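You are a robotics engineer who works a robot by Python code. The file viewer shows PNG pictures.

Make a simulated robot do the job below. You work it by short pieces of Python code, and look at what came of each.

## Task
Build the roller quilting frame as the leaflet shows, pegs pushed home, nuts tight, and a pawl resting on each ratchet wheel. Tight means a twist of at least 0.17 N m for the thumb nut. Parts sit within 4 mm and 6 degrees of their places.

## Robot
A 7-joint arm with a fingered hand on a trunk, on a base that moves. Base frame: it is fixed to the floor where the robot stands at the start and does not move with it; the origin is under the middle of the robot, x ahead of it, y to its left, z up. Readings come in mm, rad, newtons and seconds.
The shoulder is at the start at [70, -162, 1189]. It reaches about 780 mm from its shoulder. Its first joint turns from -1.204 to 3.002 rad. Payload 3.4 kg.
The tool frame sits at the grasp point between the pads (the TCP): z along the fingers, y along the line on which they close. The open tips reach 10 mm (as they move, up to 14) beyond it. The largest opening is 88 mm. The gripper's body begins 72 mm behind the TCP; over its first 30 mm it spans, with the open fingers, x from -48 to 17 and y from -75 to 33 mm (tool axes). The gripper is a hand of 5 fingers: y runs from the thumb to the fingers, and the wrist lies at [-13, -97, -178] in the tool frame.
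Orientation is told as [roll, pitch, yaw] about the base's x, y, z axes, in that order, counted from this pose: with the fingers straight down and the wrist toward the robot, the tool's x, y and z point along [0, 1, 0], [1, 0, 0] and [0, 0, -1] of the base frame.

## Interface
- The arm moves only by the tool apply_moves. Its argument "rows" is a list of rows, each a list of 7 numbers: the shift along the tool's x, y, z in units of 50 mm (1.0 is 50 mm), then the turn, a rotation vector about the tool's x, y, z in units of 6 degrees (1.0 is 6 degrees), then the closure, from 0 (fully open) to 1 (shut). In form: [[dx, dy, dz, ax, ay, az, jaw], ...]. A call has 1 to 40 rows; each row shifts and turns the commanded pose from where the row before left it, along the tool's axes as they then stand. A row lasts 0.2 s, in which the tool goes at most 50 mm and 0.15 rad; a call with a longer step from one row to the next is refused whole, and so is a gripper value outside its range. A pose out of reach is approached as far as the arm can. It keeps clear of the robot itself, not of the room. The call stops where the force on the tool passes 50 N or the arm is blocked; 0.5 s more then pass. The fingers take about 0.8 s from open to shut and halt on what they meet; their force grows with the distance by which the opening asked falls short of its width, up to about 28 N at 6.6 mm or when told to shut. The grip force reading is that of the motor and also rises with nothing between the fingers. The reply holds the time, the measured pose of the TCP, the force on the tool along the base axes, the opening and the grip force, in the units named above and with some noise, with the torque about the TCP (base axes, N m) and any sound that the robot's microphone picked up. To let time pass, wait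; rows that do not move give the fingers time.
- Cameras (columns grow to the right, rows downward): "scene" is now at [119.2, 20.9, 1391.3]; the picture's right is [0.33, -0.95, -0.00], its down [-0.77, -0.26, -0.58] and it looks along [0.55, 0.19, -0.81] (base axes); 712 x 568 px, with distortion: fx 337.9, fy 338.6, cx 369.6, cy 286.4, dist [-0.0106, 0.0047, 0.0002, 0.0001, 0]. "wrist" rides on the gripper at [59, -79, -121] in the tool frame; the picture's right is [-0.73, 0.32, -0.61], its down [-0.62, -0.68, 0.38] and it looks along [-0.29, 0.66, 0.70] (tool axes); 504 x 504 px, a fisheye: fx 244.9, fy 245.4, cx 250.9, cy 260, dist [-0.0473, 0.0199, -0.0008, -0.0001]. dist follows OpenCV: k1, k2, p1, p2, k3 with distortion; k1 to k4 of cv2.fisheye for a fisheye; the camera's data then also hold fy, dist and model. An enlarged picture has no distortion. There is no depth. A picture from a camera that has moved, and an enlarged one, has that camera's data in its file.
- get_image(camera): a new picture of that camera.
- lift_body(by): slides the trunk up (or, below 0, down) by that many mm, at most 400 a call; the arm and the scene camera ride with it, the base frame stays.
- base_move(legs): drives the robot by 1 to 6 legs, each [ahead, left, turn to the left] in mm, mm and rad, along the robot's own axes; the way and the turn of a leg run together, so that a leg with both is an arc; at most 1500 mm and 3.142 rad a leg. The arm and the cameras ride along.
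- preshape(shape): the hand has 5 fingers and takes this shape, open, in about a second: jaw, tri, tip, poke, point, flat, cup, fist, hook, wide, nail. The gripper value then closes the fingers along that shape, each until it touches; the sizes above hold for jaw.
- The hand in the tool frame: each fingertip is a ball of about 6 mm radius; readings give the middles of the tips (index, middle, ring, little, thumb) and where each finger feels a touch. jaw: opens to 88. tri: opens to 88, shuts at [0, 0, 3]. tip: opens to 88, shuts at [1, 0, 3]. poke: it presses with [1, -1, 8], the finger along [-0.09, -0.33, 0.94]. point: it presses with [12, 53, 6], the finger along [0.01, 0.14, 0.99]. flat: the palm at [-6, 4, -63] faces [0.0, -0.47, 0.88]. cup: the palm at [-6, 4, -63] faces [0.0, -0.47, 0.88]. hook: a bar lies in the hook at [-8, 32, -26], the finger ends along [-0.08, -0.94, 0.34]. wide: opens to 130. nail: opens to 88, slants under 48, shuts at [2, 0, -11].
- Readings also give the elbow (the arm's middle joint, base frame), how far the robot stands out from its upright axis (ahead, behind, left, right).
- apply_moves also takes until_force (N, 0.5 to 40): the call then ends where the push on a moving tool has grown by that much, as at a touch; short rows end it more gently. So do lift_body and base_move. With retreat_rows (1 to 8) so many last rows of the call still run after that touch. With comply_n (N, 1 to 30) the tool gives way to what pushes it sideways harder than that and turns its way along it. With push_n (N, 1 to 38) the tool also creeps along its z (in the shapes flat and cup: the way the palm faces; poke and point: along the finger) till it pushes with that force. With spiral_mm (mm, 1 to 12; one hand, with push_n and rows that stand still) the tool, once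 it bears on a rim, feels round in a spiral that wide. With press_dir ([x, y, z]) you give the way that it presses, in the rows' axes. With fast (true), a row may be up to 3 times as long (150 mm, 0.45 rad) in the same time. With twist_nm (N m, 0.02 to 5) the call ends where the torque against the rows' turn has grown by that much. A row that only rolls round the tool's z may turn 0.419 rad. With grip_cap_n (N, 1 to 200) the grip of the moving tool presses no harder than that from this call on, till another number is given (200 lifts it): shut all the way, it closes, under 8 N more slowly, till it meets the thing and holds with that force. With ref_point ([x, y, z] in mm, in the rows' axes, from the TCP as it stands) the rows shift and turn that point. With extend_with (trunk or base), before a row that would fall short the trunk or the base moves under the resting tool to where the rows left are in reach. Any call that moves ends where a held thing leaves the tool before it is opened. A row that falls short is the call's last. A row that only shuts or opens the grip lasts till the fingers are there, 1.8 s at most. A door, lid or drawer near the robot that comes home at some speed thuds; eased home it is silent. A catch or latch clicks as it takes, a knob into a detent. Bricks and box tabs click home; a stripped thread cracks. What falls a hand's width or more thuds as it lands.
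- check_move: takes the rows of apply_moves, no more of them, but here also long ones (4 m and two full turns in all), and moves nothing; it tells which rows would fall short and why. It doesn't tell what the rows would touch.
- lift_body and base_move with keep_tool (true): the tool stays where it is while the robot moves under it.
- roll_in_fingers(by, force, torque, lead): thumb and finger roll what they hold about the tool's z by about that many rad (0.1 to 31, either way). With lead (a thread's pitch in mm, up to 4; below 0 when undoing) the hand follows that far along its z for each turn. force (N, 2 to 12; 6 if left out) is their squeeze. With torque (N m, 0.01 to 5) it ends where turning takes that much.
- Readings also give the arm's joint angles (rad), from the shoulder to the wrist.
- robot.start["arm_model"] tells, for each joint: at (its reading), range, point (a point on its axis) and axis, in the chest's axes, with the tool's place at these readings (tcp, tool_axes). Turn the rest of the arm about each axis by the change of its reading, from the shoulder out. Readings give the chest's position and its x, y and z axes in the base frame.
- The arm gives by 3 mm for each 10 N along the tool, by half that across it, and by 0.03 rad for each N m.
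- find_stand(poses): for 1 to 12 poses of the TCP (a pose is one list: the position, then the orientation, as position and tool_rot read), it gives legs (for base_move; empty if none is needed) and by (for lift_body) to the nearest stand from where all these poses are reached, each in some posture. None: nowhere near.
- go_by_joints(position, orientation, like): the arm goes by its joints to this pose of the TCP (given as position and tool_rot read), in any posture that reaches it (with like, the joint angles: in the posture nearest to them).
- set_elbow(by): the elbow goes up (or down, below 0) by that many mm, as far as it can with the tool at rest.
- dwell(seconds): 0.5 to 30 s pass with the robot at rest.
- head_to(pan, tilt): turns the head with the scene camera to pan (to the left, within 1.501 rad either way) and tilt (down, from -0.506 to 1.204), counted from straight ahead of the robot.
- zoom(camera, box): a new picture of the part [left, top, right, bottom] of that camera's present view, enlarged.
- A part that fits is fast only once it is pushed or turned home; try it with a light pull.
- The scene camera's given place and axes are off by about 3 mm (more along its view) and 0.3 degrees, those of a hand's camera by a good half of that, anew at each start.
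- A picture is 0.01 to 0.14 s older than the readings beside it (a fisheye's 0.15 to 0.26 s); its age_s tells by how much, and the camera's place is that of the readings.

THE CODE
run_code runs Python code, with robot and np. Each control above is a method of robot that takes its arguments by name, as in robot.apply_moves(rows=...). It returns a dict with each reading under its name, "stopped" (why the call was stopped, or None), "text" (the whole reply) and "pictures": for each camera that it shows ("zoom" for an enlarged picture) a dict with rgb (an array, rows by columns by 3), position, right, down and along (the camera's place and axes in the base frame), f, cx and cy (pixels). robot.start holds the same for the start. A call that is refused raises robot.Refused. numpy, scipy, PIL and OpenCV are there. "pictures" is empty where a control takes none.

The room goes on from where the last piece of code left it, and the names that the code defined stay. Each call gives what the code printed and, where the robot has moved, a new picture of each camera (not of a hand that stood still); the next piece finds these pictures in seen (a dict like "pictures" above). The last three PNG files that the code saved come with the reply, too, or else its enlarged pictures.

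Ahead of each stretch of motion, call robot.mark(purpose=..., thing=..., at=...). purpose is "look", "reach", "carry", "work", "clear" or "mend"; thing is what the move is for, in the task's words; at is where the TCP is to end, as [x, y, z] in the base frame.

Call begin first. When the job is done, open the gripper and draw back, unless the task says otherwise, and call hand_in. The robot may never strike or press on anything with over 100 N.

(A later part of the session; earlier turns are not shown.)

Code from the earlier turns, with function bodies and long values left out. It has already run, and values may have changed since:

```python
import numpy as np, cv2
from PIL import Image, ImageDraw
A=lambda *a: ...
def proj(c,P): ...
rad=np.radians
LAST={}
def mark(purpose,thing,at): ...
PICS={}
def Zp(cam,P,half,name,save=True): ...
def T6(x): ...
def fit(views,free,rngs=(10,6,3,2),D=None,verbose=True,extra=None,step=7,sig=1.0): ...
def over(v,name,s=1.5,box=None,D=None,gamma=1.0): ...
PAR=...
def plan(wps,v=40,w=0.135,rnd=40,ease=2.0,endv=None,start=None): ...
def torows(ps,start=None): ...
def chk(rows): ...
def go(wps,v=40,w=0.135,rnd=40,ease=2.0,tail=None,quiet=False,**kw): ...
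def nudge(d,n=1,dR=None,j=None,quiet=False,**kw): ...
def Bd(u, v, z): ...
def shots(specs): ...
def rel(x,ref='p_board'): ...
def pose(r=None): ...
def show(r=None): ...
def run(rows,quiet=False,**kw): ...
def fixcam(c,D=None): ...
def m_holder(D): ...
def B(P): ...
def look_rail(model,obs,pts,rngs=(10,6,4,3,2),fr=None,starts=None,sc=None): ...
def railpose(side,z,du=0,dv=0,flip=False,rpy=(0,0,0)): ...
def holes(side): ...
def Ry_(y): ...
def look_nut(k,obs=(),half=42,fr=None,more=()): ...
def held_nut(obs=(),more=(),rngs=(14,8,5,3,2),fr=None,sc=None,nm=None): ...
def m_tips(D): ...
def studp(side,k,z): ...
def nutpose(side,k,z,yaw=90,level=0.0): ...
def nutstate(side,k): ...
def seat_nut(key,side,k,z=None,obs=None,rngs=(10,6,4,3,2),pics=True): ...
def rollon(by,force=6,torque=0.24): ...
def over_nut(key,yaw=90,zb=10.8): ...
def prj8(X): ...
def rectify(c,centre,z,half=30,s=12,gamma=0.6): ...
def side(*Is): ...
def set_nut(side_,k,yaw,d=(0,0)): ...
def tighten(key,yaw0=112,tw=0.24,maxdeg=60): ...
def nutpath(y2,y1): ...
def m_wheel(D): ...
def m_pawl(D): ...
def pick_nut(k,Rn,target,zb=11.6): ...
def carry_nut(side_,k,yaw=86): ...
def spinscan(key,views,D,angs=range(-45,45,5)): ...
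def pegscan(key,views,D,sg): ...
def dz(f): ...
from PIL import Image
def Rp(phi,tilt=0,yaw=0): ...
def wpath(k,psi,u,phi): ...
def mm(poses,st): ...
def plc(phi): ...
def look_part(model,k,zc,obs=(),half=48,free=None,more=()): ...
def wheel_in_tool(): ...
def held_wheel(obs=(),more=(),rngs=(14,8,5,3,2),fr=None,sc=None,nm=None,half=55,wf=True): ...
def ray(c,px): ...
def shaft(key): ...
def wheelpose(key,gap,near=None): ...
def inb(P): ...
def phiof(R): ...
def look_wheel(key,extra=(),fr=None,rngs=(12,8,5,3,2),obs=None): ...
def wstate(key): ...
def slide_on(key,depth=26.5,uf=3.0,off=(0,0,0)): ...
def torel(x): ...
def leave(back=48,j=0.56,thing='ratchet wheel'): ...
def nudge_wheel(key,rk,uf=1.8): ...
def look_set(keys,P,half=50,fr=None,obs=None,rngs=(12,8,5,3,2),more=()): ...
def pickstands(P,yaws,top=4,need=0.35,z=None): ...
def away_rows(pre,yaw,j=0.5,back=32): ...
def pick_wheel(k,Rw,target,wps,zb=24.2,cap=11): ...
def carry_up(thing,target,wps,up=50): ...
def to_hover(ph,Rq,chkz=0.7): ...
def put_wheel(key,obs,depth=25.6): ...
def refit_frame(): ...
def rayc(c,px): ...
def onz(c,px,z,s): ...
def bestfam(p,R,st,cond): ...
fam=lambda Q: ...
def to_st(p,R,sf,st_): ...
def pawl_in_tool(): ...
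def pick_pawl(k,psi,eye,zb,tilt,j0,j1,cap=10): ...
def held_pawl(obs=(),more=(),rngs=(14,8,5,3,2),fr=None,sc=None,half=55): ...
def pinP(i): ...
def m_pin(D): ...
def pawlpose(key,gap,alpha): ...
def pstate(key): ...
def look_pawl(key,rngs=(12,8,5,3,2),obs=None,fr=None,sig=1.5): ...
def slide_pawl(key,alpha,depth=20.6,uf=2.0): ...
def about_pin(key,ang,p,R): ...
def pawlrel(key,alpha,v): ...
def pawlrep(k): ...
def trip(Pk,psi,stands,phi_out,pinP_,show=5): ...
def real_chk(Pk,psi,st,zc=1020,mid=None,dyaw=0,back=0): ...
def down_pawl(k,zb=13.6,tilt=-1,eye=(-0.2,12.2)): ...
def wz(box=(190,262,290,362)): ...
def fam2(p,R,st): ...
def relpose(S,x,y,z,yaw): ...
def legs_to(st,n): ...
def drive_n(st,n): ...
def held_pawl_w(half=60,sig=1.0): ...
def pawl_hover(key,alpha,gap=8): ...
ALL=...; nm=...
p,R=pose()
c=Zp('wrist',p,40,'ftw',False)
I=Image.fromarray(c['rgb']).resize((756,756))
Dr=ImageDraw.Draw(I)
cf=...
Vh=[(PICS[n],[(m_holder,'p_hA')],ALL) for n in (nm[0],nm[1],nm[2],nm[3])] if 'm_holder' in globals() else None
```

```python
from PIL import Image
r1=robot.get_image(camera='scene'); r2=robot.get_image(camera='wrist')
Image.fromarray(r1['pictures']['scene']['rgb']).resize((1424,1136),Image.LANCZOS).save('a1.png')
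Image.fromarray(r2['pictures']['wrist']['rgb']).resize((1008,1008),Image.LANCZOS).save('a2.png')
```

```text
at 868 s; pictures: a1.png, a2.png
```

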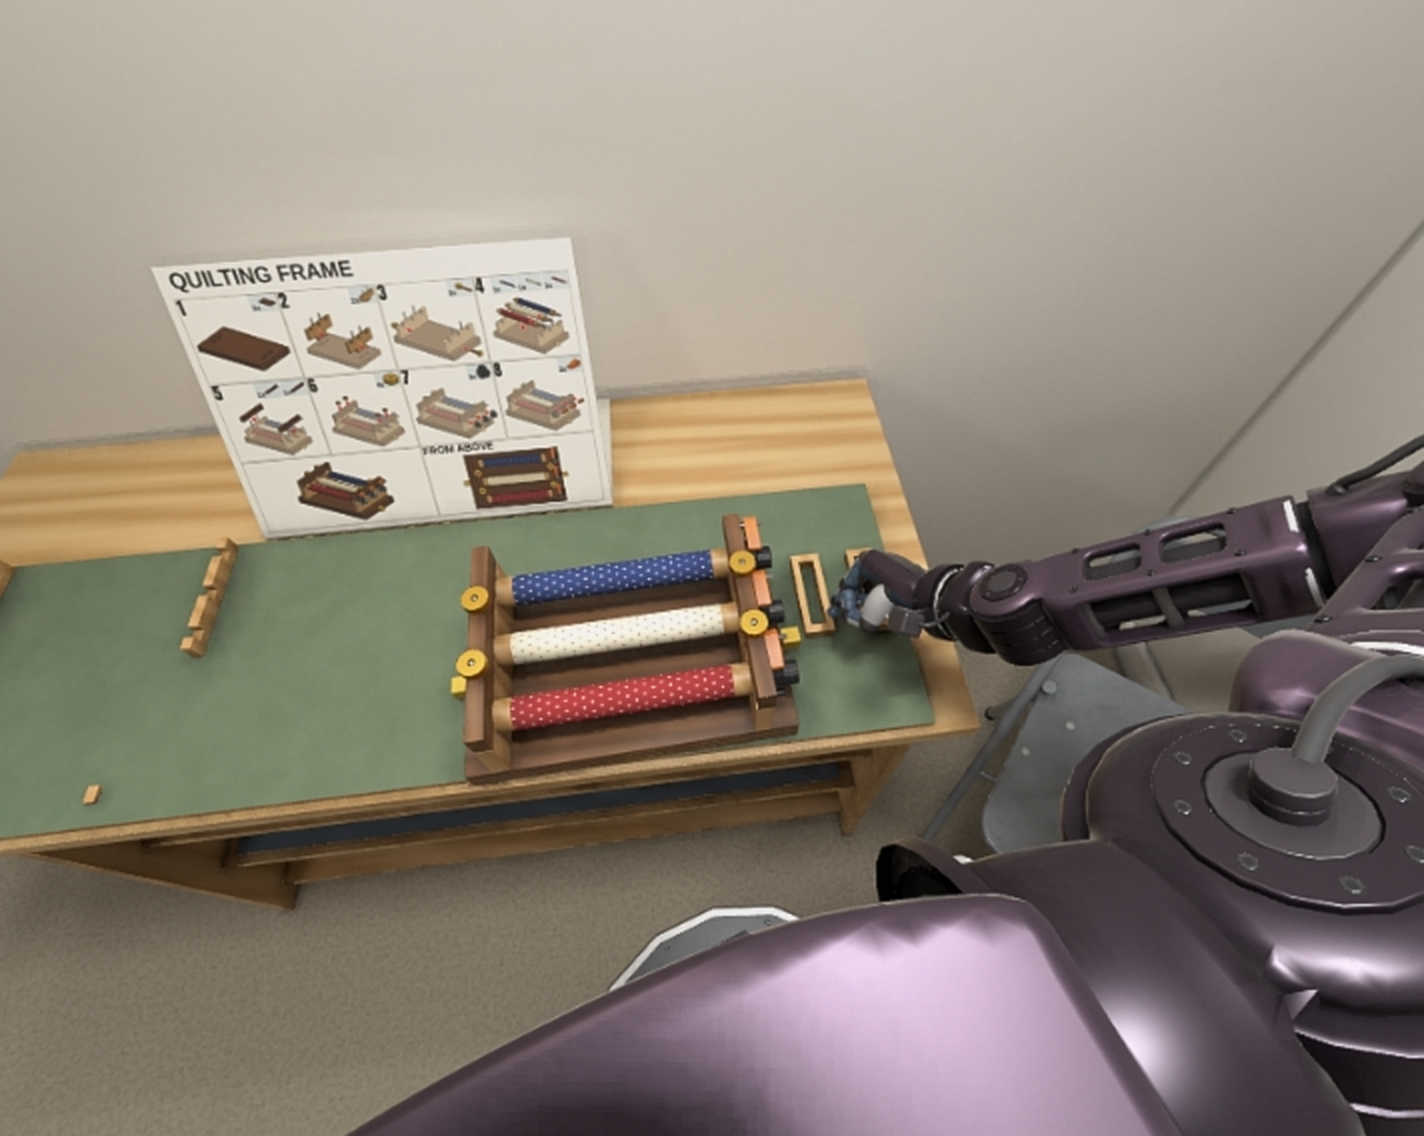

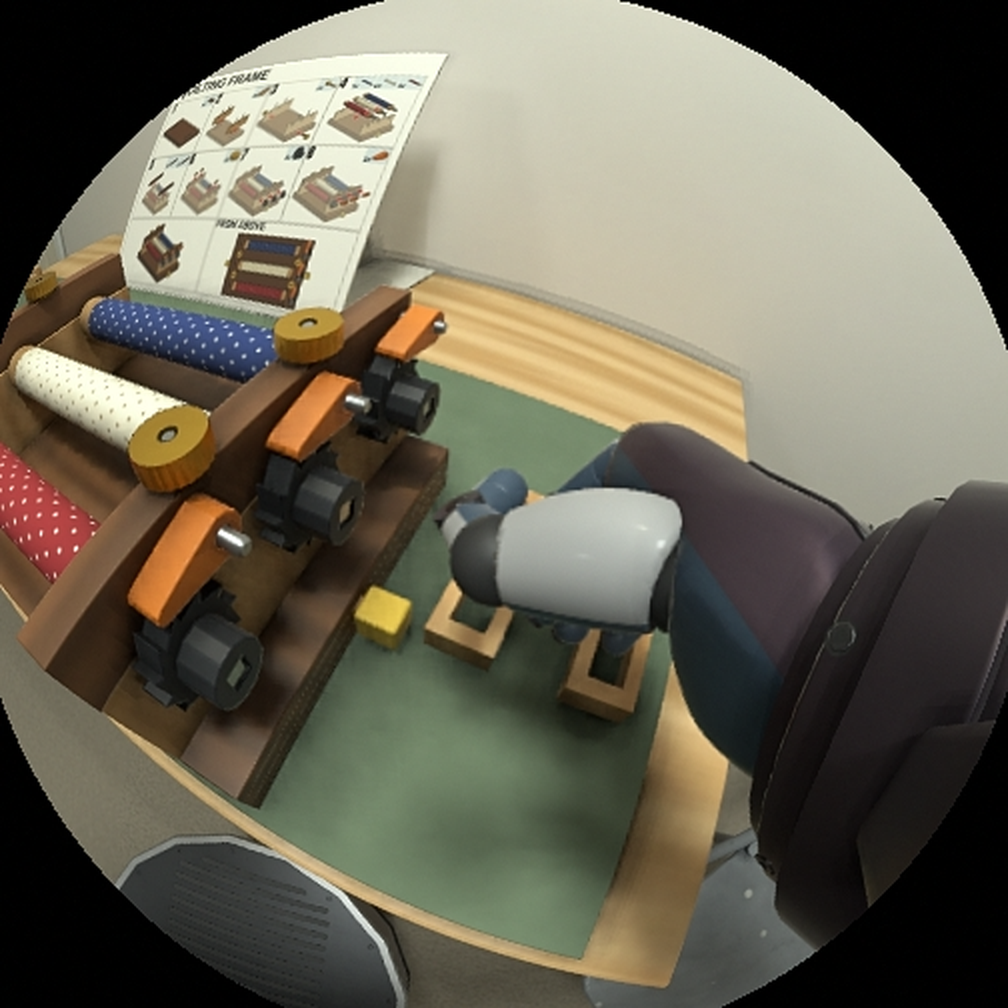

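```python
nm=shots([('wrist',Bd(0,-172,-11),40),('scene',Bd(0,-172,-11),20),('scene',Bd(0,172,-11),20)])
for i,n in enumerate(nm):
    pic=PICS[n]
    print(n,pic.keys() if isinstance(pic,dict) else type(pic))
    im=pic['rgb']
    Image.fromarray(im).resize((800,int(800*im.shape[0]/im.shape[1])),Image.LANCZOS).save('a%d.png'%(i+1))
print(PAR['board'])
```

```text
s157_0 dict_keys(['position', 'right', 'down', 'along', 'f', 'cx', 'cy', 'age_s', 'rgb', 'cam', 'st', 'grp', 'wg', 'mask'])
s157_1 dict_keys(['position', 'right', 'down', 'along', 'f', 'cx', 'cy', 'age_s', 'rgb', 'cam', 'st', 'grp', 'wg', 'mask'])
s157_2 dict_keys(['position', 'right', 'down', 'along', 'f', 'cx', 'cy', 'age_s', 'rgb', 'cam', 'st', 'grp', 'wg', 'mask'])
[200.1  319.68  28.16  81.18  17.09 125.13  22.  ]
at 868 s; pictures: a1.png, a2.png, a3.png
```

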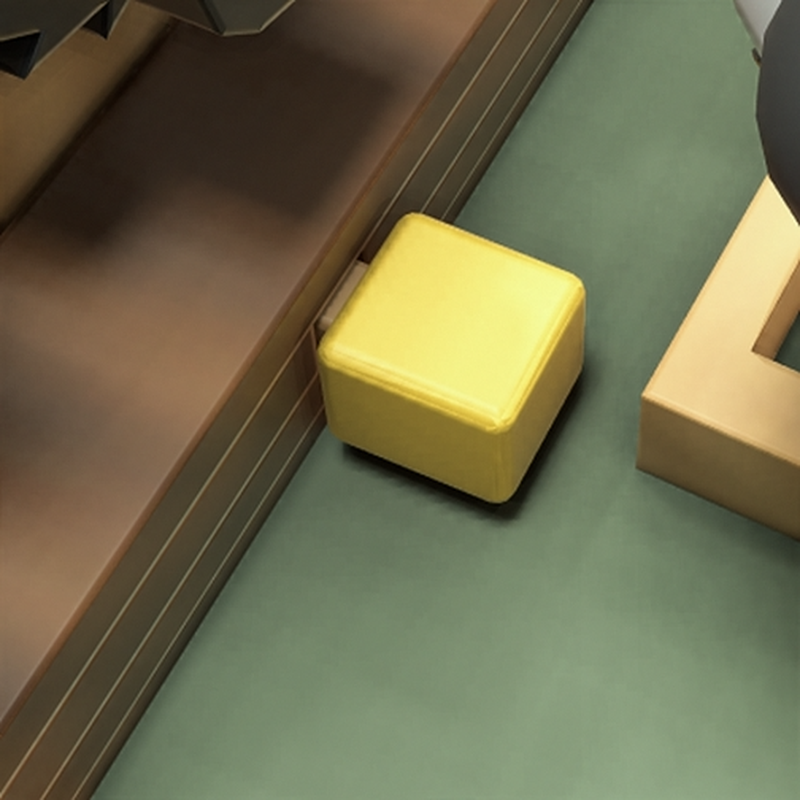

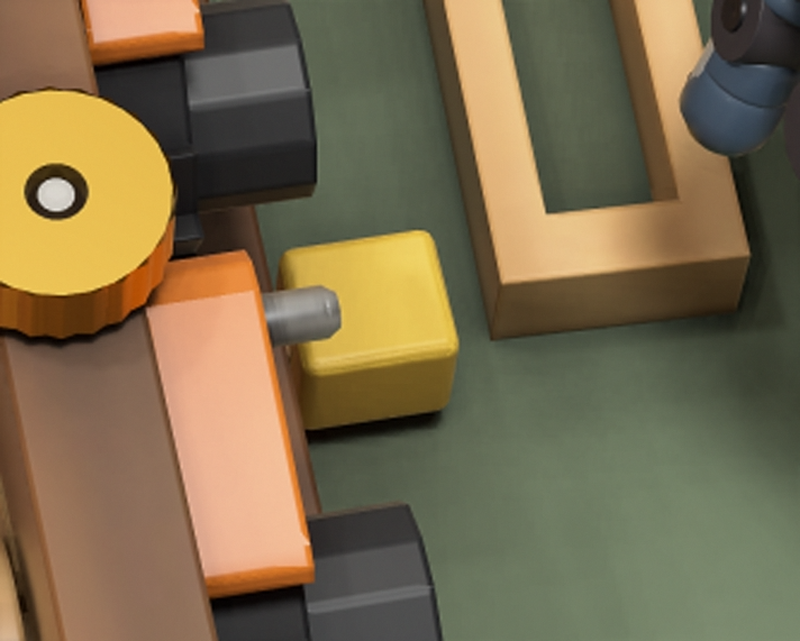

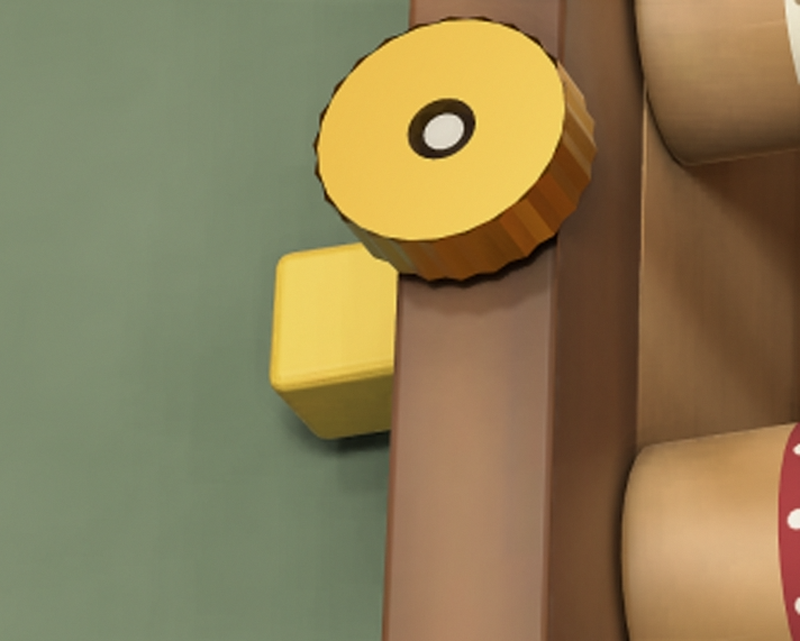

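```python
Rq=Rp(-90,60)
tgt=Bd(-10,-197,-3)
mark('reach','peg',tgt)
r=go([(Bd(-10,-201,16),Rq,0),(tgt,Rq,0)],v=12,rnd=10,until_force=2.5)
p,R=pose(); print(inb(p), inb(p+R@np.array([1,5.5,5])))
```

```text
t 870.6 B [ -42.3  -189.53  852.24] rpy [30.05 -0.01  2.84] (read-true [-0.63  1.86  0.86] ) F [-0.57 -0.29 -0.1 ] T [ 0.02 -0.    0.01] w 0.0 g 0.0 q [ 0.91  1.24 -1.99  1.92  2.54  0.53 -0.43] stop: None
[ -10.05 -196.67   -2.75] [  -4.55 -193.3    -6.58]
at 871 s; pictures: scene, wrist
```

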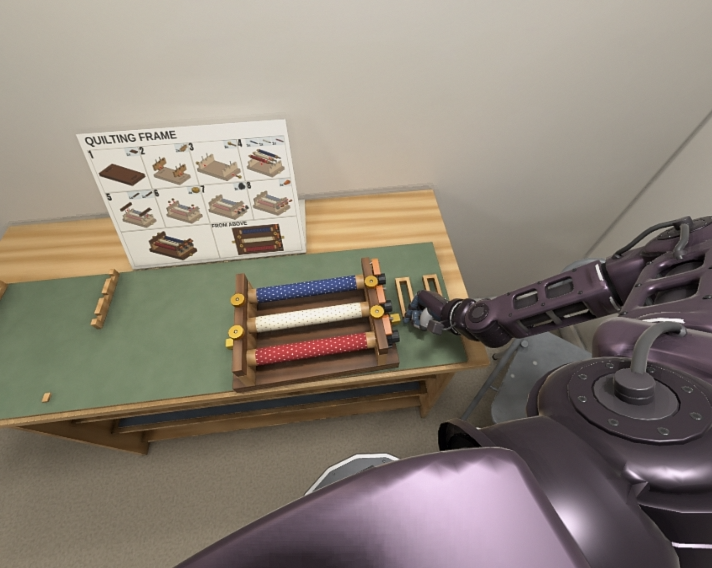

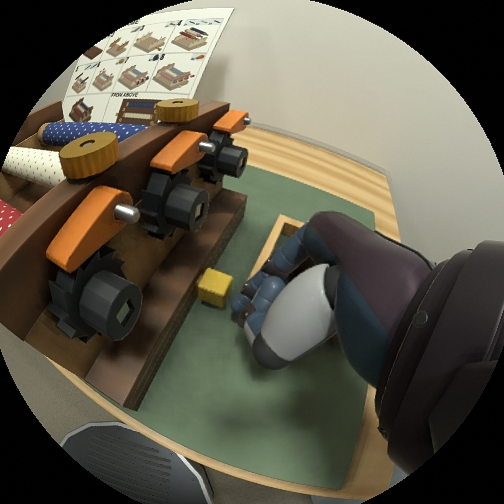

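```python
print(LAST[0]['text'] if isinstance(LAST,list) else LAST['text'])
nm=shots([('wrist',Bd(0,-185,-5),45),('scene',Bd(0,-190,0),30)])
for i,n in enumerate(nm):
    im=PICS[n]['rgb']
    Image.fromarray(im).resize((900,int(900*im.shape[0]/im.shape[1])),Image.LANCZOS).save('a%d.png'%(i+1))
```

```text
time: 870.6
position: [592.1, -111.9, 853.1]
tool_rot: [0.528, 0.001, 0.262]
wrist_force: [-0.5, -0.4, -0.1]
wrist_torque: [0.02, 0.0, 0.01]
width: 0.0
grip_force: 0.0
shape: poke
fingertips: [[2.1, 1.3, 2.2], [-7.6, -3.1, -39.4], [-20.0, -5.0, -45.7], [-30.6, -6.9, -51.3], [4.9, -2.6, -34.0]]
joint angles: [0.909, 1.236, -1.988, 1.92, 2.543, 0.532, -0.428]
elbow: [509.7, -398.5, 1206.4]
joints allow a turn about the tool's z of: [0.175, -0.175]
trunk travel left (down, up): [-778.0, 162.0]
robot x, y, heading: [146.4, -95.9, 0.527]
stands out: [407.0, 261.0, 261.0, 517.0]
chest position: [149.4, -96.2, 1291.4]
chest axes: [[0.8658, 0.5004, 0.0], [-0.5004, 0.8658, 0.0023], [0.0012, -0.0019, 1.0]]
head pan, tilt: [-0.421, 1.002]
at 871 s; pictures: a1.png, a2.png
```

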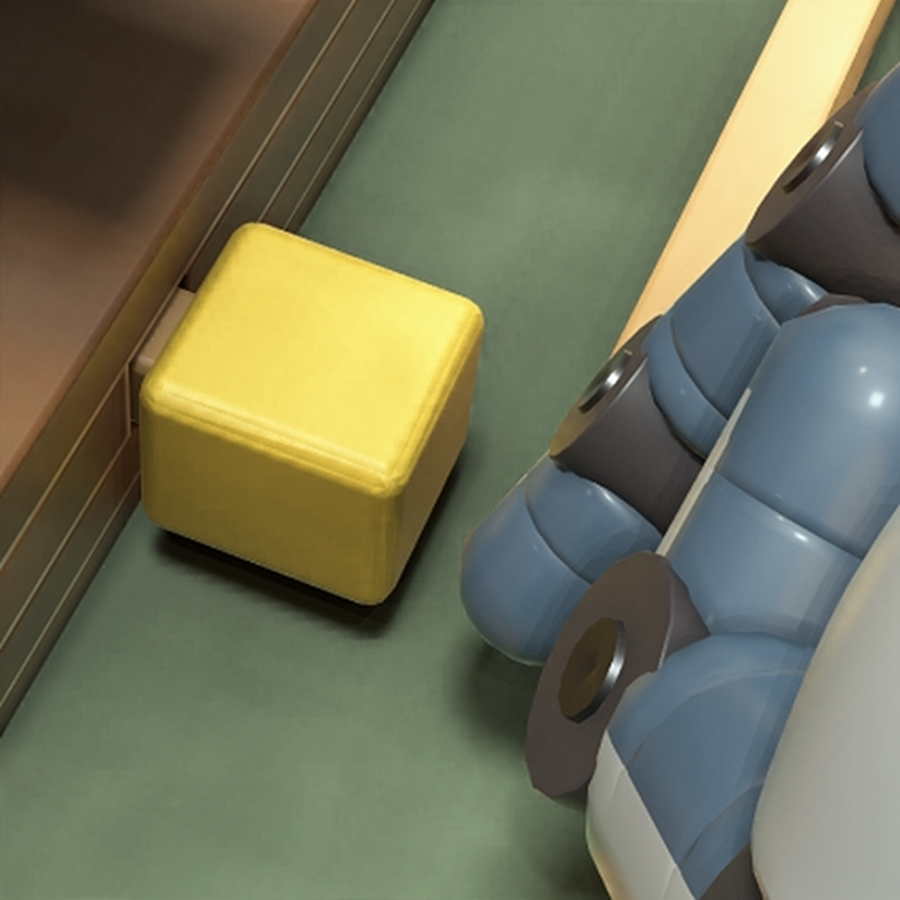

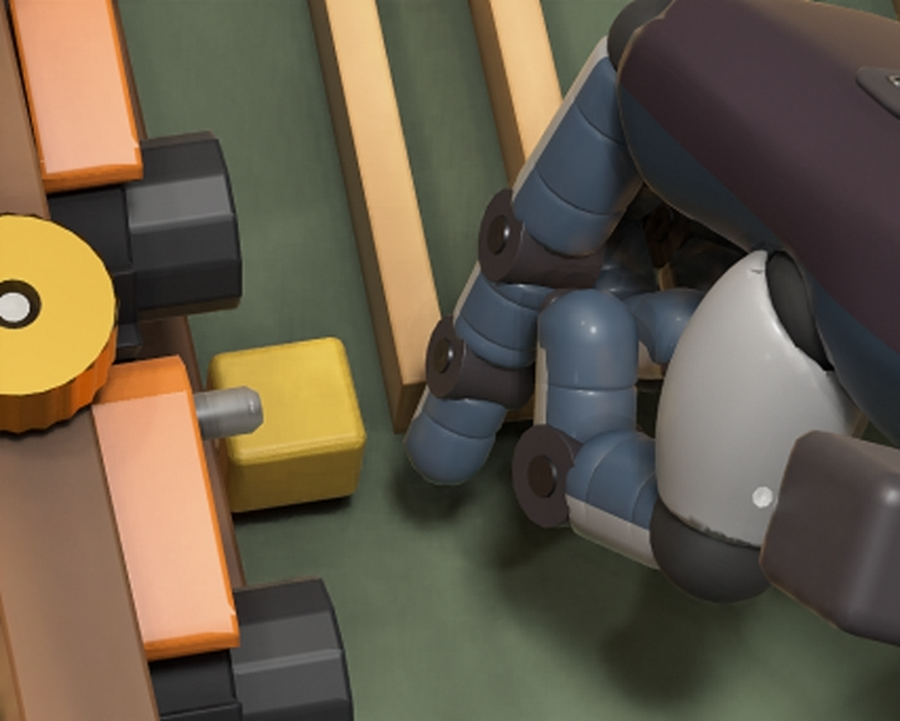

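```python
Vv,nm=look_set(['r_pegR'],Bd(0,-180,-8),half=45,obs=ALL)
print(PAR['r_pegR'], PAR['p_board'])
p,R=pose(); ball=p+R@np.array([2.1,1.3,2.2]); print('tcp',inb(p),'ball',inb(ball))
```

```text
p_board [-42.37   7.47 854.92] rpy [0.   0.   2.89] +- [0.36 0.36 0.18] [0.   0.   0.04]
g_159w [ 0.41 -0.28  0.56] [ 0.45  0.01 -0.22] +- [0.37 0.38 0.2 ] [0.02 0.04 0.05]
g_159s [-0.01  0.02  0.13] [0.   0.01 0.01] +- [0.28 0.28 0.25] [0.02 0.02 0.03]
r_pegR [  -0.45 -171.03  -11.23    0.06   -0.06    0.03] +- [0.11 0.06 0.21 0.01 0.   0.  ]
n,med [(1075, 0.43), (199, 0.34), (615, 0.41), (1166, 0.47), (1138, 0.41)]
[  -0.45 -171.03  -11.23    0.06   -0.06    0.03] [551.43  78.96 854.92   0.     0.     0.26]
tcp [  -9.54 -197.13   -2.11] ball [  -8.22 -194.22   -2.94]
at 871 s; pictures: o1.png, o2.png
```

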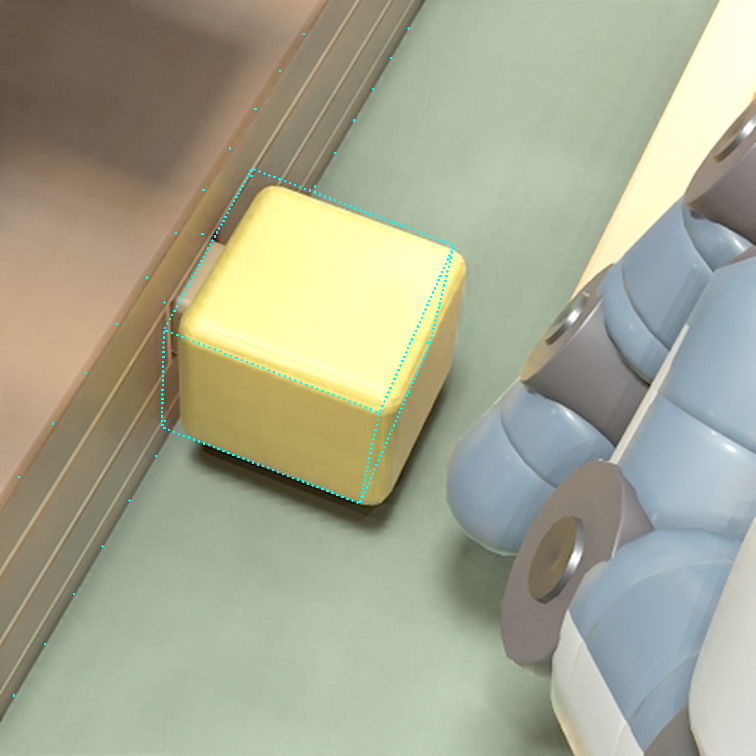

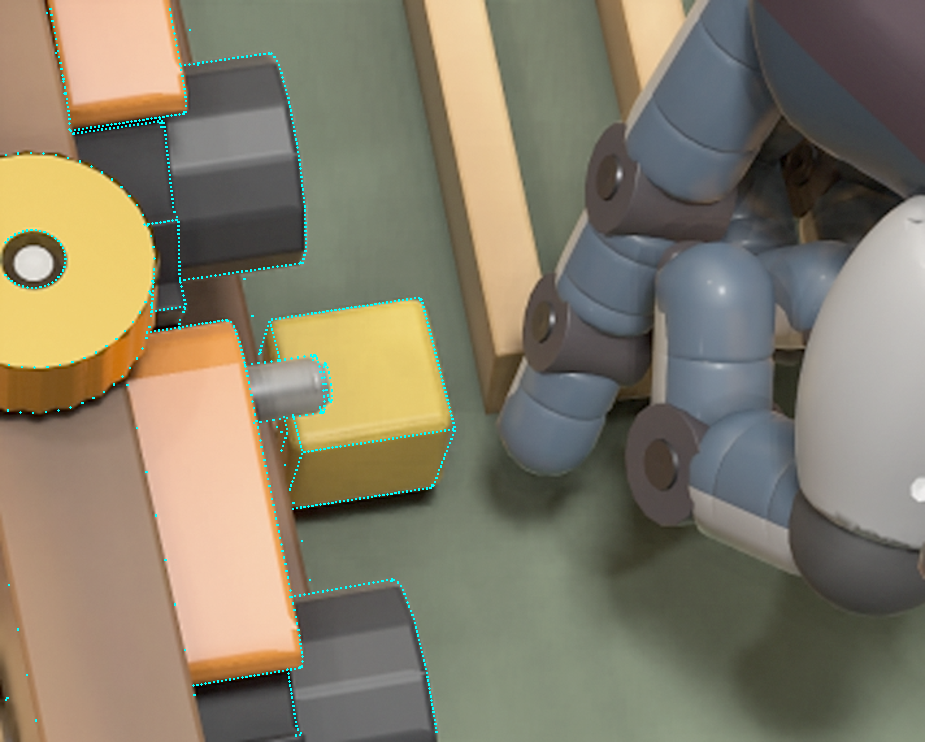

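```python
mark('work','peg',Bd(-4.8,-183,-6.7))
r=nudge([4.7,4.5,-4.6],n=4,until_force=2.5)
p,R=pose(); print('tcp',inb(p))
if not r['stopped']:
    r=nudge([0,9.5,0],n=16,until_force=12)
    p,R=pose(); print('tcp',inb(p), 'ball',inb(p+R@np.array(r['fingertips'][0])), r['fingertips'][0])
    print(r['text'][:600])
```

```text
t 872.4 B [ -37.34 -185.24  848.24] rpy [30.46 -0.1   2.64] (read-true [-0.53  1.08  0.46] ) F [ 0.43 -1.32 -0.2 ] T [-0.02  0.04  0.02] w 0.0 g 0.1 q [ 0.91  1.21 -1.98  1.9   2.55  0.53 -0.43] stop: None
tcp [  -4.69 -192.72   -6.68]
t 876.1 B [ -37.88 -179.74  847.78] rpy [29.96  0.09  2.59] (read-true [0.1  0.26 0.32] ) F [ 0.14 -7.4  -0.8 ] T [-0.02  0.01 -0.01] w 0.0 g 0.0 q [ 0.92  1.2  -1.99  1.91  2.59  0.56 -0.46] stop: None
    {'touch': [[3.9, 1.3, 8.1], None, None, None, None]}
tcp [  -4.96 -187.2    -7.14] ball [  -5.05 -184.91   -7.32] [1.9, -0.1, 1.3]
time: 876.1
position: [595.4, -102.8, 848.1]
tool_rot: [0.523, 0.003, 0.259]
wrist_force: [1.7, -7.2, -0.8]
wrist_torque: [-0.02, 0.01, -0.01]
width: 0.0
grip_force: 0.0
shape: poke
fingertips: [[1.9, -0.1, 1.3], [-7.6, -3.1, -39.4], [-20.0, -5.0, -45.7], [-30.6, -6.9, -51.3], [4.9, -2.6, -34.0]]
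touch: [[3.9, 1.3, 8.1], -, -, -, -]
joint angles: [0.92, 1.196, -1.993, 1.906, 2.588, 0.555, -0.456]
elbow: [515.1, -385.8, 1201.4]
joints allow a turn about the tool's z of: [0.175, -0.349]
trunk travel left (down, up): [-778.0, 162.0]
robot x, y, heading: [146.5, -96.0, 0.527]
stands out: [415.0, 2
at 876 s; pictures: scene, wrist
```

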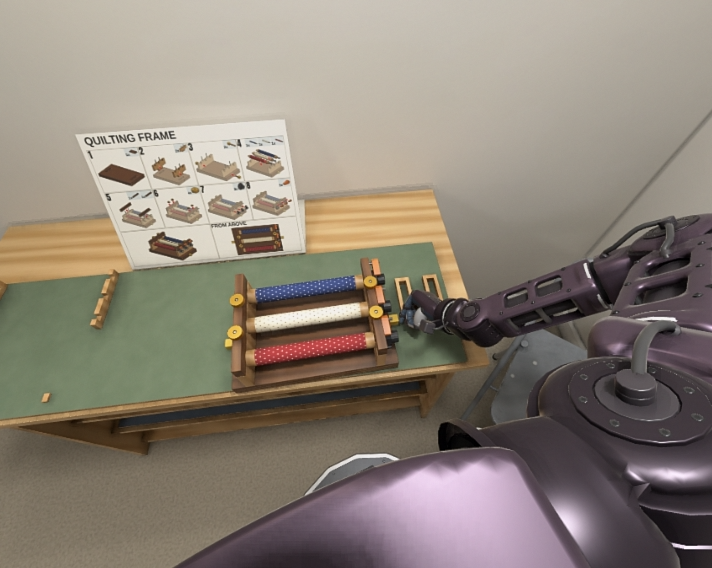

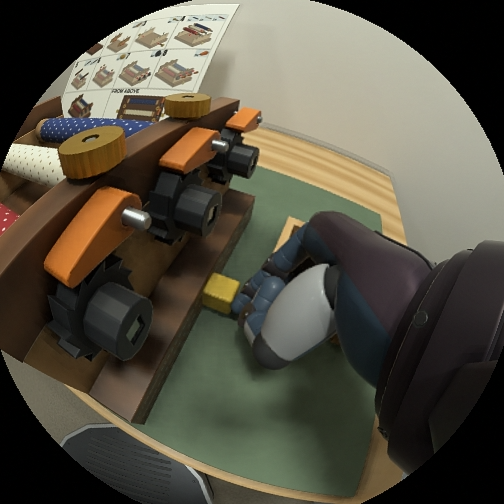

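```python
Vv,nm=look_set(['r_pegR'],Bd(0,-172,-8),half=40,obs=ALL)
print(PAR['r_pegR'], PAR['p_board'])
```

```text
p_board [-42.06   7.53 854.79] rpy [0.   0.   2.86] +- [0.36 0.36 0.18] [0.   0.   0.04]
g_160w [-2.58  2.1   1.07] [ 0.21 -0.    0.26] +- [0.36 0.37 0.19] [0.03 0.04 0.05]
g_160s [ 0.21 -0.2   0.19] [-0.04 -0.01 -0.02] +- [0.28 0.28 0.25] [0.02 0.02 0.03]
r_pegR [   0.62 -170.07  -12.29   -0.02   -0.06    0.01] +- [0.15 0.13 0.27 0.02 0.   0.01]
n,med [(1103, 0.47), (160, 0.6), (676, 0.45), (1089, 0.48), (1201, 0.44)]
[   0.62 -170.07  -12.29   -0.02   -0.06    0.01] [551.72  79.08 854.79   0.     0.     0.26]
at 879 s; pictures: o1.png, o2.png
```

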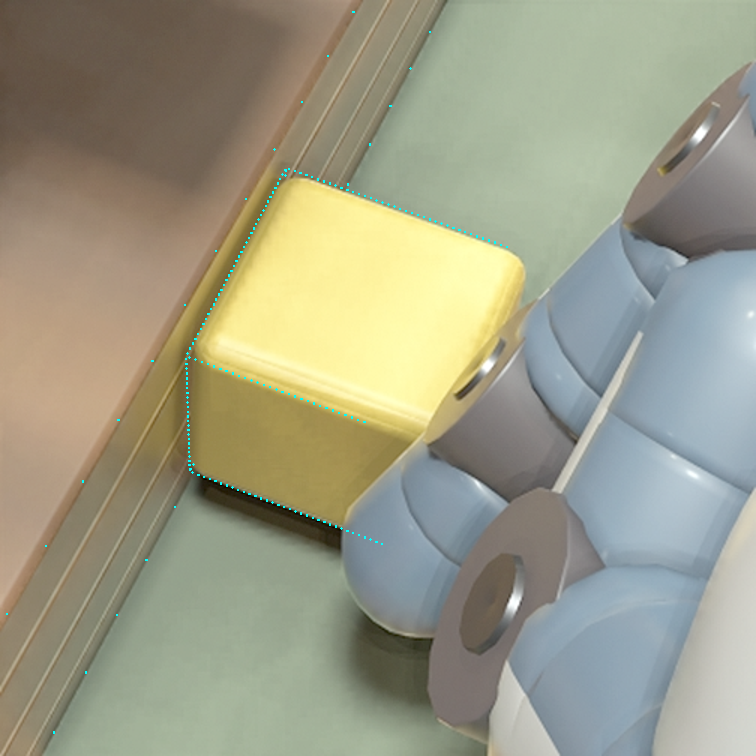

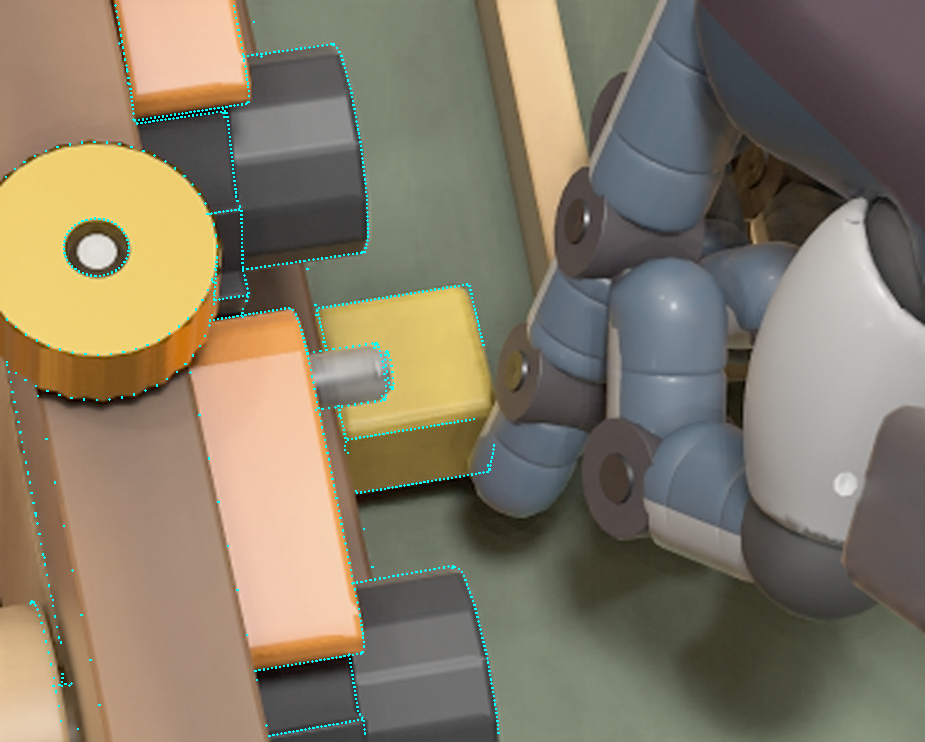

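```python
print(PAR['pawl'], PAR['r_aF'], PAR['r_pinF'], PAR['r_wF'], PAR['pin'])
p,R=pose()
for Rt in [(-90,60),(-90,50),(-80,55),(-100,55),(-90,70)]:
    Rn=Rp(*Rt)
    wps=[(Bd(-5,-197,-3),Rp(-90,60),0),(Bd(-2,-198,22),Rp(-90,60),0),(Bd(62,-186,74),Rn,0),(Bd(80,-166,77),Rn,0),(Bd(80,-152,77),Rn,0)]
    rows=torows(plan(wps,20,0.135,15,2.0))
    t=chk(rows)
    print(Rt,len(rows),str(t)[:400])
```

```text
[ 8.    2.95 28.32 12.72  3.42] [  92.54 -135.41   74.49    0.02    2.19   -2.22] [  92.35 -153.35   75.      0.      0.      0.  ] [  66.5  -133.46   49.38    1.56    0.01   -0.01] [26.   16.96 22.    3.02]
(-90, 60) 11 every row is in reach
fingertips at the last pose, as now bent (base frame): [[663.0, -44.0, 932.0], [674.0, -71.0, 961.0], [675.0, -86.0, 959.0], [677.0, -97.0, 959.0], [669.0, -58.0, 962.0]]
(-90, 50) 11 every row is in reach
fingertips at the last pose, as now bent (base frame): [[663.0, -44.0, 932.0], [675.0, -75.0, 957.0], [676.0, -90.0, 952.0], [678.0, -101.0, 949.0], [671.0, -63.0, 960.0]]
(-80, 55) 11 would fall short: row 10 (row 10: joint 3, 5 at its end (1 is at the shoulder); short by 10.0 mm and 0.017 rad; another posture of the arm reaches the last pose; with extend_with the robot looks for a place from which the rows are in reach)
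fingertips at the last pose, as now bent (base frame): [[664.0, -43.0, 933.0], [673.0, -73.0, 960.0], [672.0, -88.0, 957.0], [672.0, -99.0, 955.0], [671.0, -60
(-100, 55) 11 every row is in reach
fingertips at the last pose, as now bent (base frame): [[663.0, -45.0, 932.0], [676.0, -73.0, 959.0], [679.0, -88.0, 956.0], [683.0, -98.0, 954.0], [670.0, -61.0, 961.0]]
(-90, 70) 11 would fall short: row 6, 7, 8, 10 (row 6: joint 3, 5 at its end (1 is at the shoulder); short by 9.0 mm and 0.017 rad; another posture of the arm reaches the last pose; with extend_with the robot looks for a place from which the rows are in reach)
fingertips at the last pose, as now bent (base frame): [[663.0, -43.0, 932.0], [672.0, -65.0, 966.0], [673.0, -81.0, 966.0], [675.0, -92.0, 968.0], [668
at 879 s; pictures: scene, wrist
```

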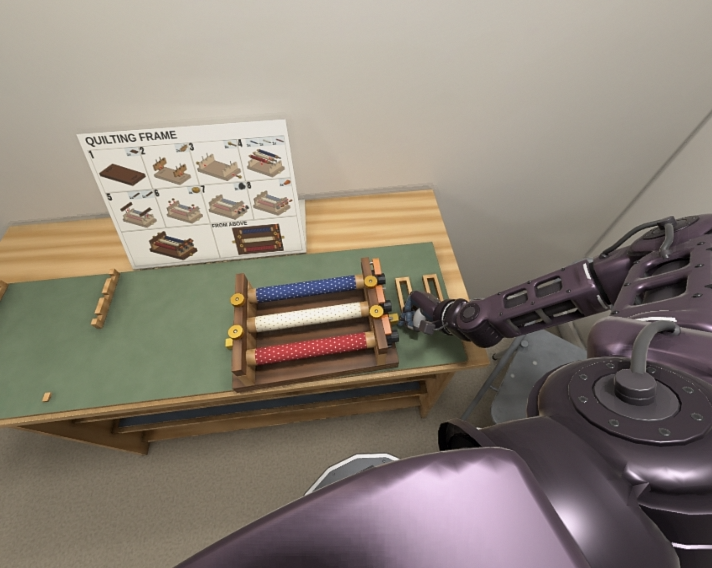

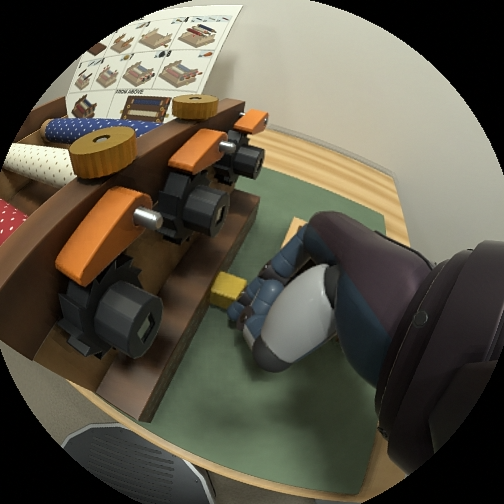

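```python
Rn=Rp(-90,50)
tgt=Bd(79.7,-166.5,75.3)
mark('reach','pawl',tgt)
wps=[(Bd(-7,-198,-3),Rp(-90,60),0),(Bd(-3,-199,22),Rp(-90,59),0),(Bd(62,-186,73),Rn,0),(tgt,Rn,0)]
rows=torows(plan(wps,16,0.135,12,2.0)); print(len(rows),chk(rows)[:60])
r=run(rows)
p,R=pose(); print('tcp',inb(p), 'ball',inb(p+R@np.array(r['fingertips'][0])), r['fingertips'][0])
```

```text
12 every row is in reach
fingertips at the last pose, as now be
t 881.6 B [  46.29 -154.03  929.33] rpy [40.14  0.03  2.91] (read-true [ 0.45  1.1  -0.73] ) F [ 0.29 -0.57 -0.9 ] T [ 0.    0.02 -0.01] w 0.0 g 0.1 q [ 1.2   1.21 -2.    1.81  2.68  0.25 -0.34] stop: None
tcp [  80.17 -165.77   74.54] ball [  80.07 -163.48   74.77] [1.9, -0.1, 1.3]
at 882 s; pictures: scene, wrist
```

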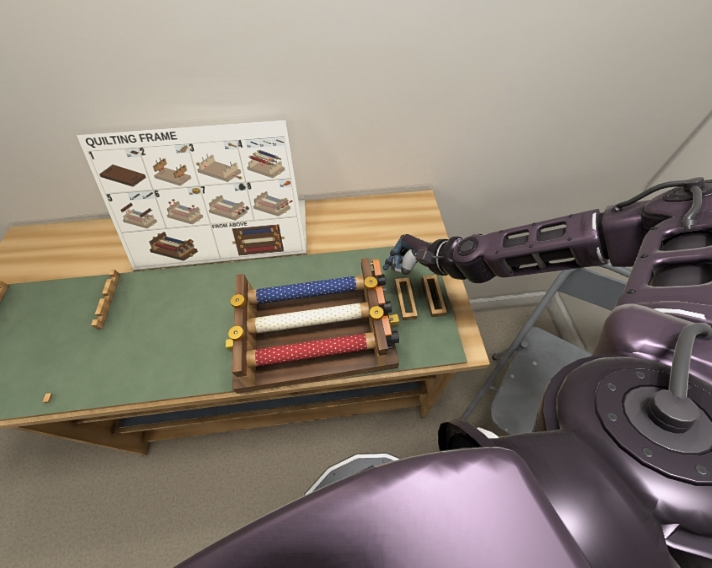

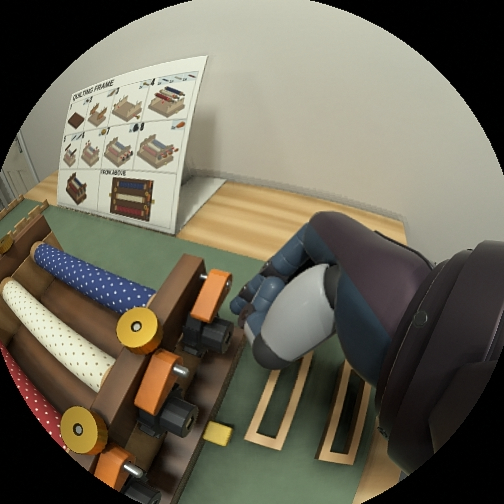

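```python
keys=['r_aF','r_aM','r_aN','r_wF','r_wM','r_wN']
Vv,nm=look_set(keys,Bd(80,-148,70),half=45,obs=ALL)
for k in keys: print(k,PAR[k][:3])
p,R=pose(); print('tcp',inb(p), 'ball',inb(p+R@np.array(r['fingertips'][0])))
```

```text
p_board [-42.24   8.3  854.69] rpy [0.   0.   2.79] +- [0.36 0.36 0.18] [0.   0.   0.04]
g_161w [ 1.77 -1.11 -0.46] [-0.06  0.01 -0.13] +- [0.36 0.39 0.2 ] [0.04 0.05 0.04]
g_161s [-0.13  0.04  0.28] [ 0.   -0.01  0.01] +- [0.28 0.28 0.24] [0.03 0.02 0.03]
r_aF [  91.87 -136.79   75.48   -0.05    2.25   -2.17] +- [0.13 0.19 0.19 0.01 0.02 0.02]
r_aM [  26.58 -133.49   74.41    0.02    2.19   -2.22] +- [0.16 0.16 0.26 0.02 0.02 0.03]
r_aN [ -39.63 -133.     74.8    -0.01    2.21   -2.21] +- [0.13 0.16 0.28 0.02 0.01 0.02]
r_wF [  66.58 -133.72   48.43    1.54    0.01   -0.01] +- [0.1  0.05 0.14 0.   0.01 0.  ]
r_wM [   1.42 -133.8    49.38    1.54    0.25   -0.26] +- [0.21 0.18 0.3  0.01 0.02 0.01]
r_wN [ -65.08 -134.64   49.66    1.55   -0.      0.01] +- [0.16 0.1  0.23 0.01 0.01 0.01]
n,med [(874, 0.36), (496, 0.64), (520, 0.47), (1144, 0.46), (1526, 0.4)]
r_aF [  91.87 -136.79   75.48]
r_aM [  26.58 -133.49   74.41]
r_aN [ -39.63 -133.     74.8 ]
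r_wF [  66.58 -133.72   48.43]
r_wM [   1.42 -133.8    49.38]
r_wN [ -65.08 -134.64   49.66]
tcp [  81.92 -167.99   74.18] ball [  81.83 -165.7    74.41]
at 882 s; pictures: o1.png, o2.png
```

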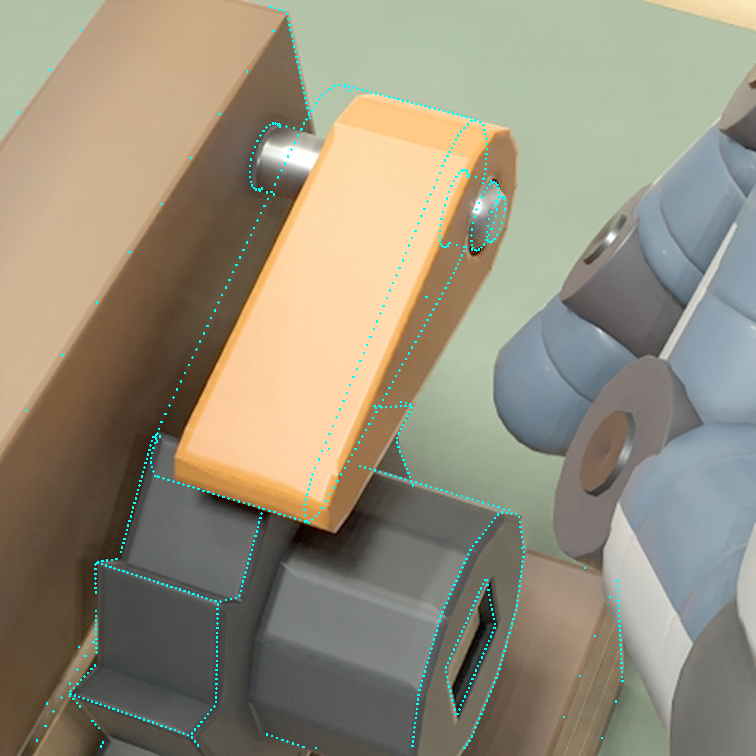

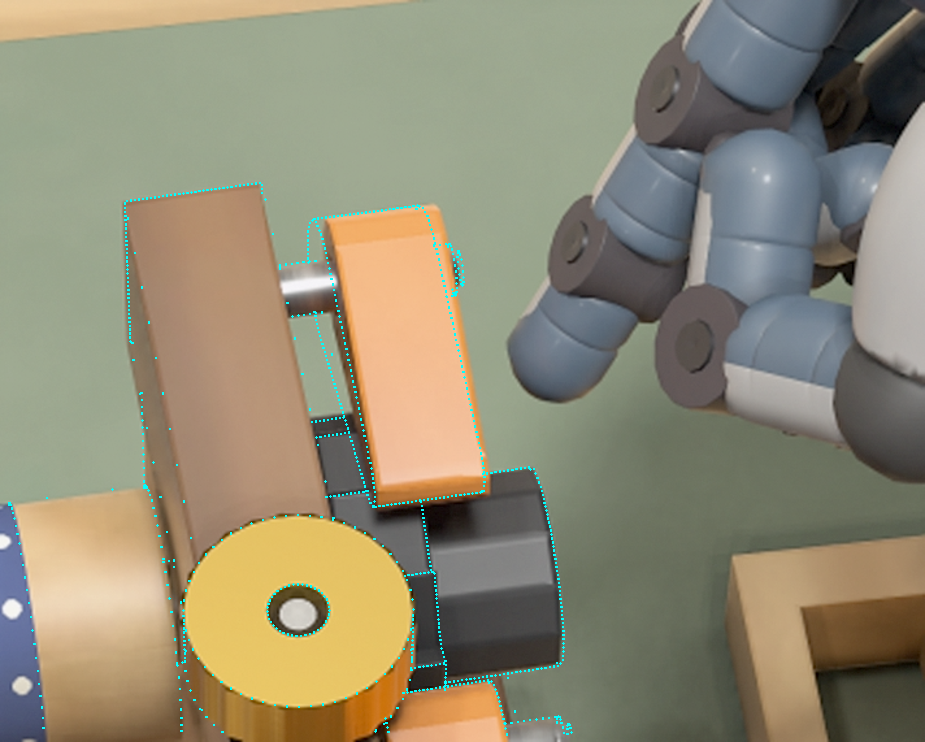

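```python
PAR['r_aF'][1]=-139.0
f={'r_aF':[0.5,2,0.5,rad(3),rad(3),rad(3)]}
fit(Vv,f,rngs=(10,6,4,3,2),step=4)
pawlrep('r_aF')
over(Vv[1],'o1',s=1.5,gamma=0.6); over(Vv[2],'o2',s=1.3,gamma=0.7)
dz(pawlrep)
print(PAR['wheel'])
```

```text
r_aF [  93.33 -138.7    73.74    0.03    2.23   -2.18] +- [0.07 0.04 0.1  0.01 0.01 0.01]
n,med [(903, 0.38), (655, 0.62), (604, 0.44), (1164, 0.45), (1544, 0.39)]
r_aF eye [  93.33 -138.7    73.74] alpha -1.6 hole axis lean [ 0.2  -1.42]
== pawlrep (k)
T6 PAR k [] (1) <unp> =>q, Q; print k 'eye' q 'alpha' round deg np .arctan2 Q (2, 0) [] Q (0, 0) [] <unary negative> (2) (1) 1 (2) 'hole axis lean' deg Q 0 2 l2 2 t2 [] (1) (7) ; <return const>
[20.88 17.   10.97 12.02 25.96  8.77  0.   -0.02 -0.26]
at 882 s; pictures: o1.png, o2.png
```

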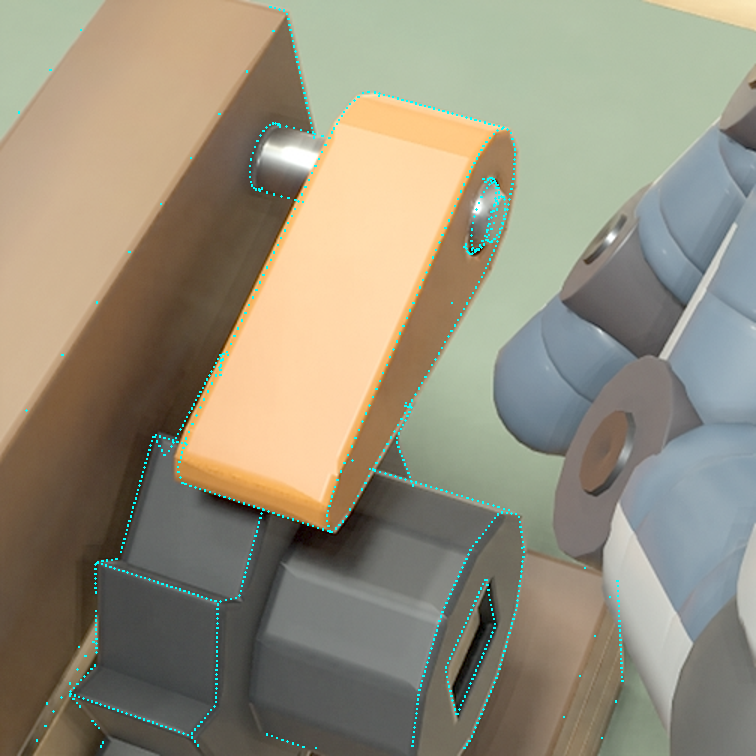

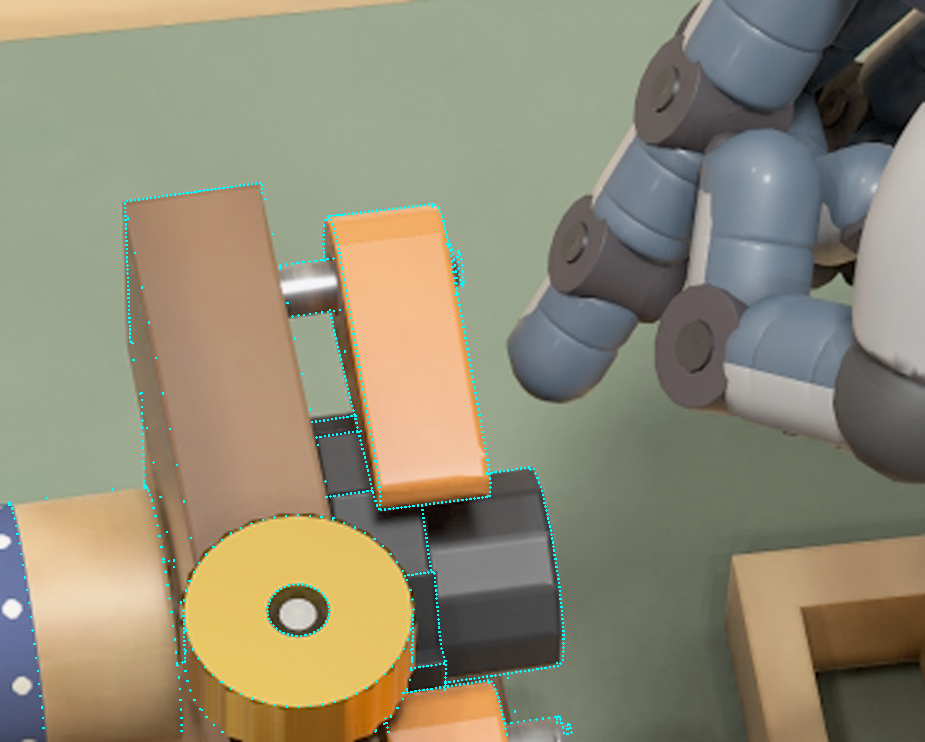

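```python
mark('work','pawl',Bd(80.4,-153,74.2))
p,R=pose(); p0=inb(p)
ps=[(Bd(80.4,-164,74.2),R,0),(Bd(80.4,-161,74.2),R,0)]+[(Bd(80.4,v,74.2),R,0) for v in np.linspace(-160,-152.8,9)]
r=run(torows(ps),until_force=2.5)
p,R=pose(); print('tcp',inb(p), r.get('touch'))
PAR['r_aF'][1]=-133.3
Vv,nm=look_set(['r_aF','r_wF'],Bd(80,-143,70),half=45,obs=ALL)
pawlrep('r_aF'); p,R=pose(); print('tcp',inb(p))
```

```text
t 884.3 B [  45.42 -140.17  928.97] rpy [40.11  0.05  2.8 ] (read-true [-0.45  1.33  0.23] ) F [-0.69 -2.72 -0.8 ] T [-0.02  0.01  0.  ] w 0.0 g 0.1 q [ 1.29  1.17 -2.1   1.83  2.69  0.31 -0.31] stop: None
    {'touch': [[5.4, 1.8, 7.6], None, None, None, None]}
tcp [  80.32 -152.57   74.28] [[5.4, 1.8, 7.6], None, None, None, None]
p_board [-43.06   9.18 854.7 ] rpy [0.   0.   3.17] +- [0.37 0.37 0.18] [0.   0.   0.04]
g_162w [0.77 0.44 0.03] [-0.    0.03  0.23] +- [0.37 0.39 0.2 ] [0.04 0.05 0.04]
g_162s [ 0.02 -0.1  -0.04] [ 0.01  0.01 -0.02] +- [0.28 0.28 0.25] [0.03 0.02 0.03]
r_aF [  93.75 -131.5    73.67   -0.      2.21   -2.16] +- [0.13 0.15 0.18 0.01 0.02 0.02]
r_wF [  66.28 -133.96   48.97    1.58    0.01    0.  ] +- [0.13 0.07 0.19 0.   0.01 0.  ]
n,med [(842, 0.46), (345, 0.45), (515, 0.53), (1073, 0.66), (1319, 0.51)]
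r_aF eye [  93.75 -131.5    73.67] alpha -2.1 hole axis lean [ 2.25 -1.44]
tcp [  80.95 -153.8    74.3 ]
at 887 s; pictures: scene, wrist, o1.png, o2.png
```

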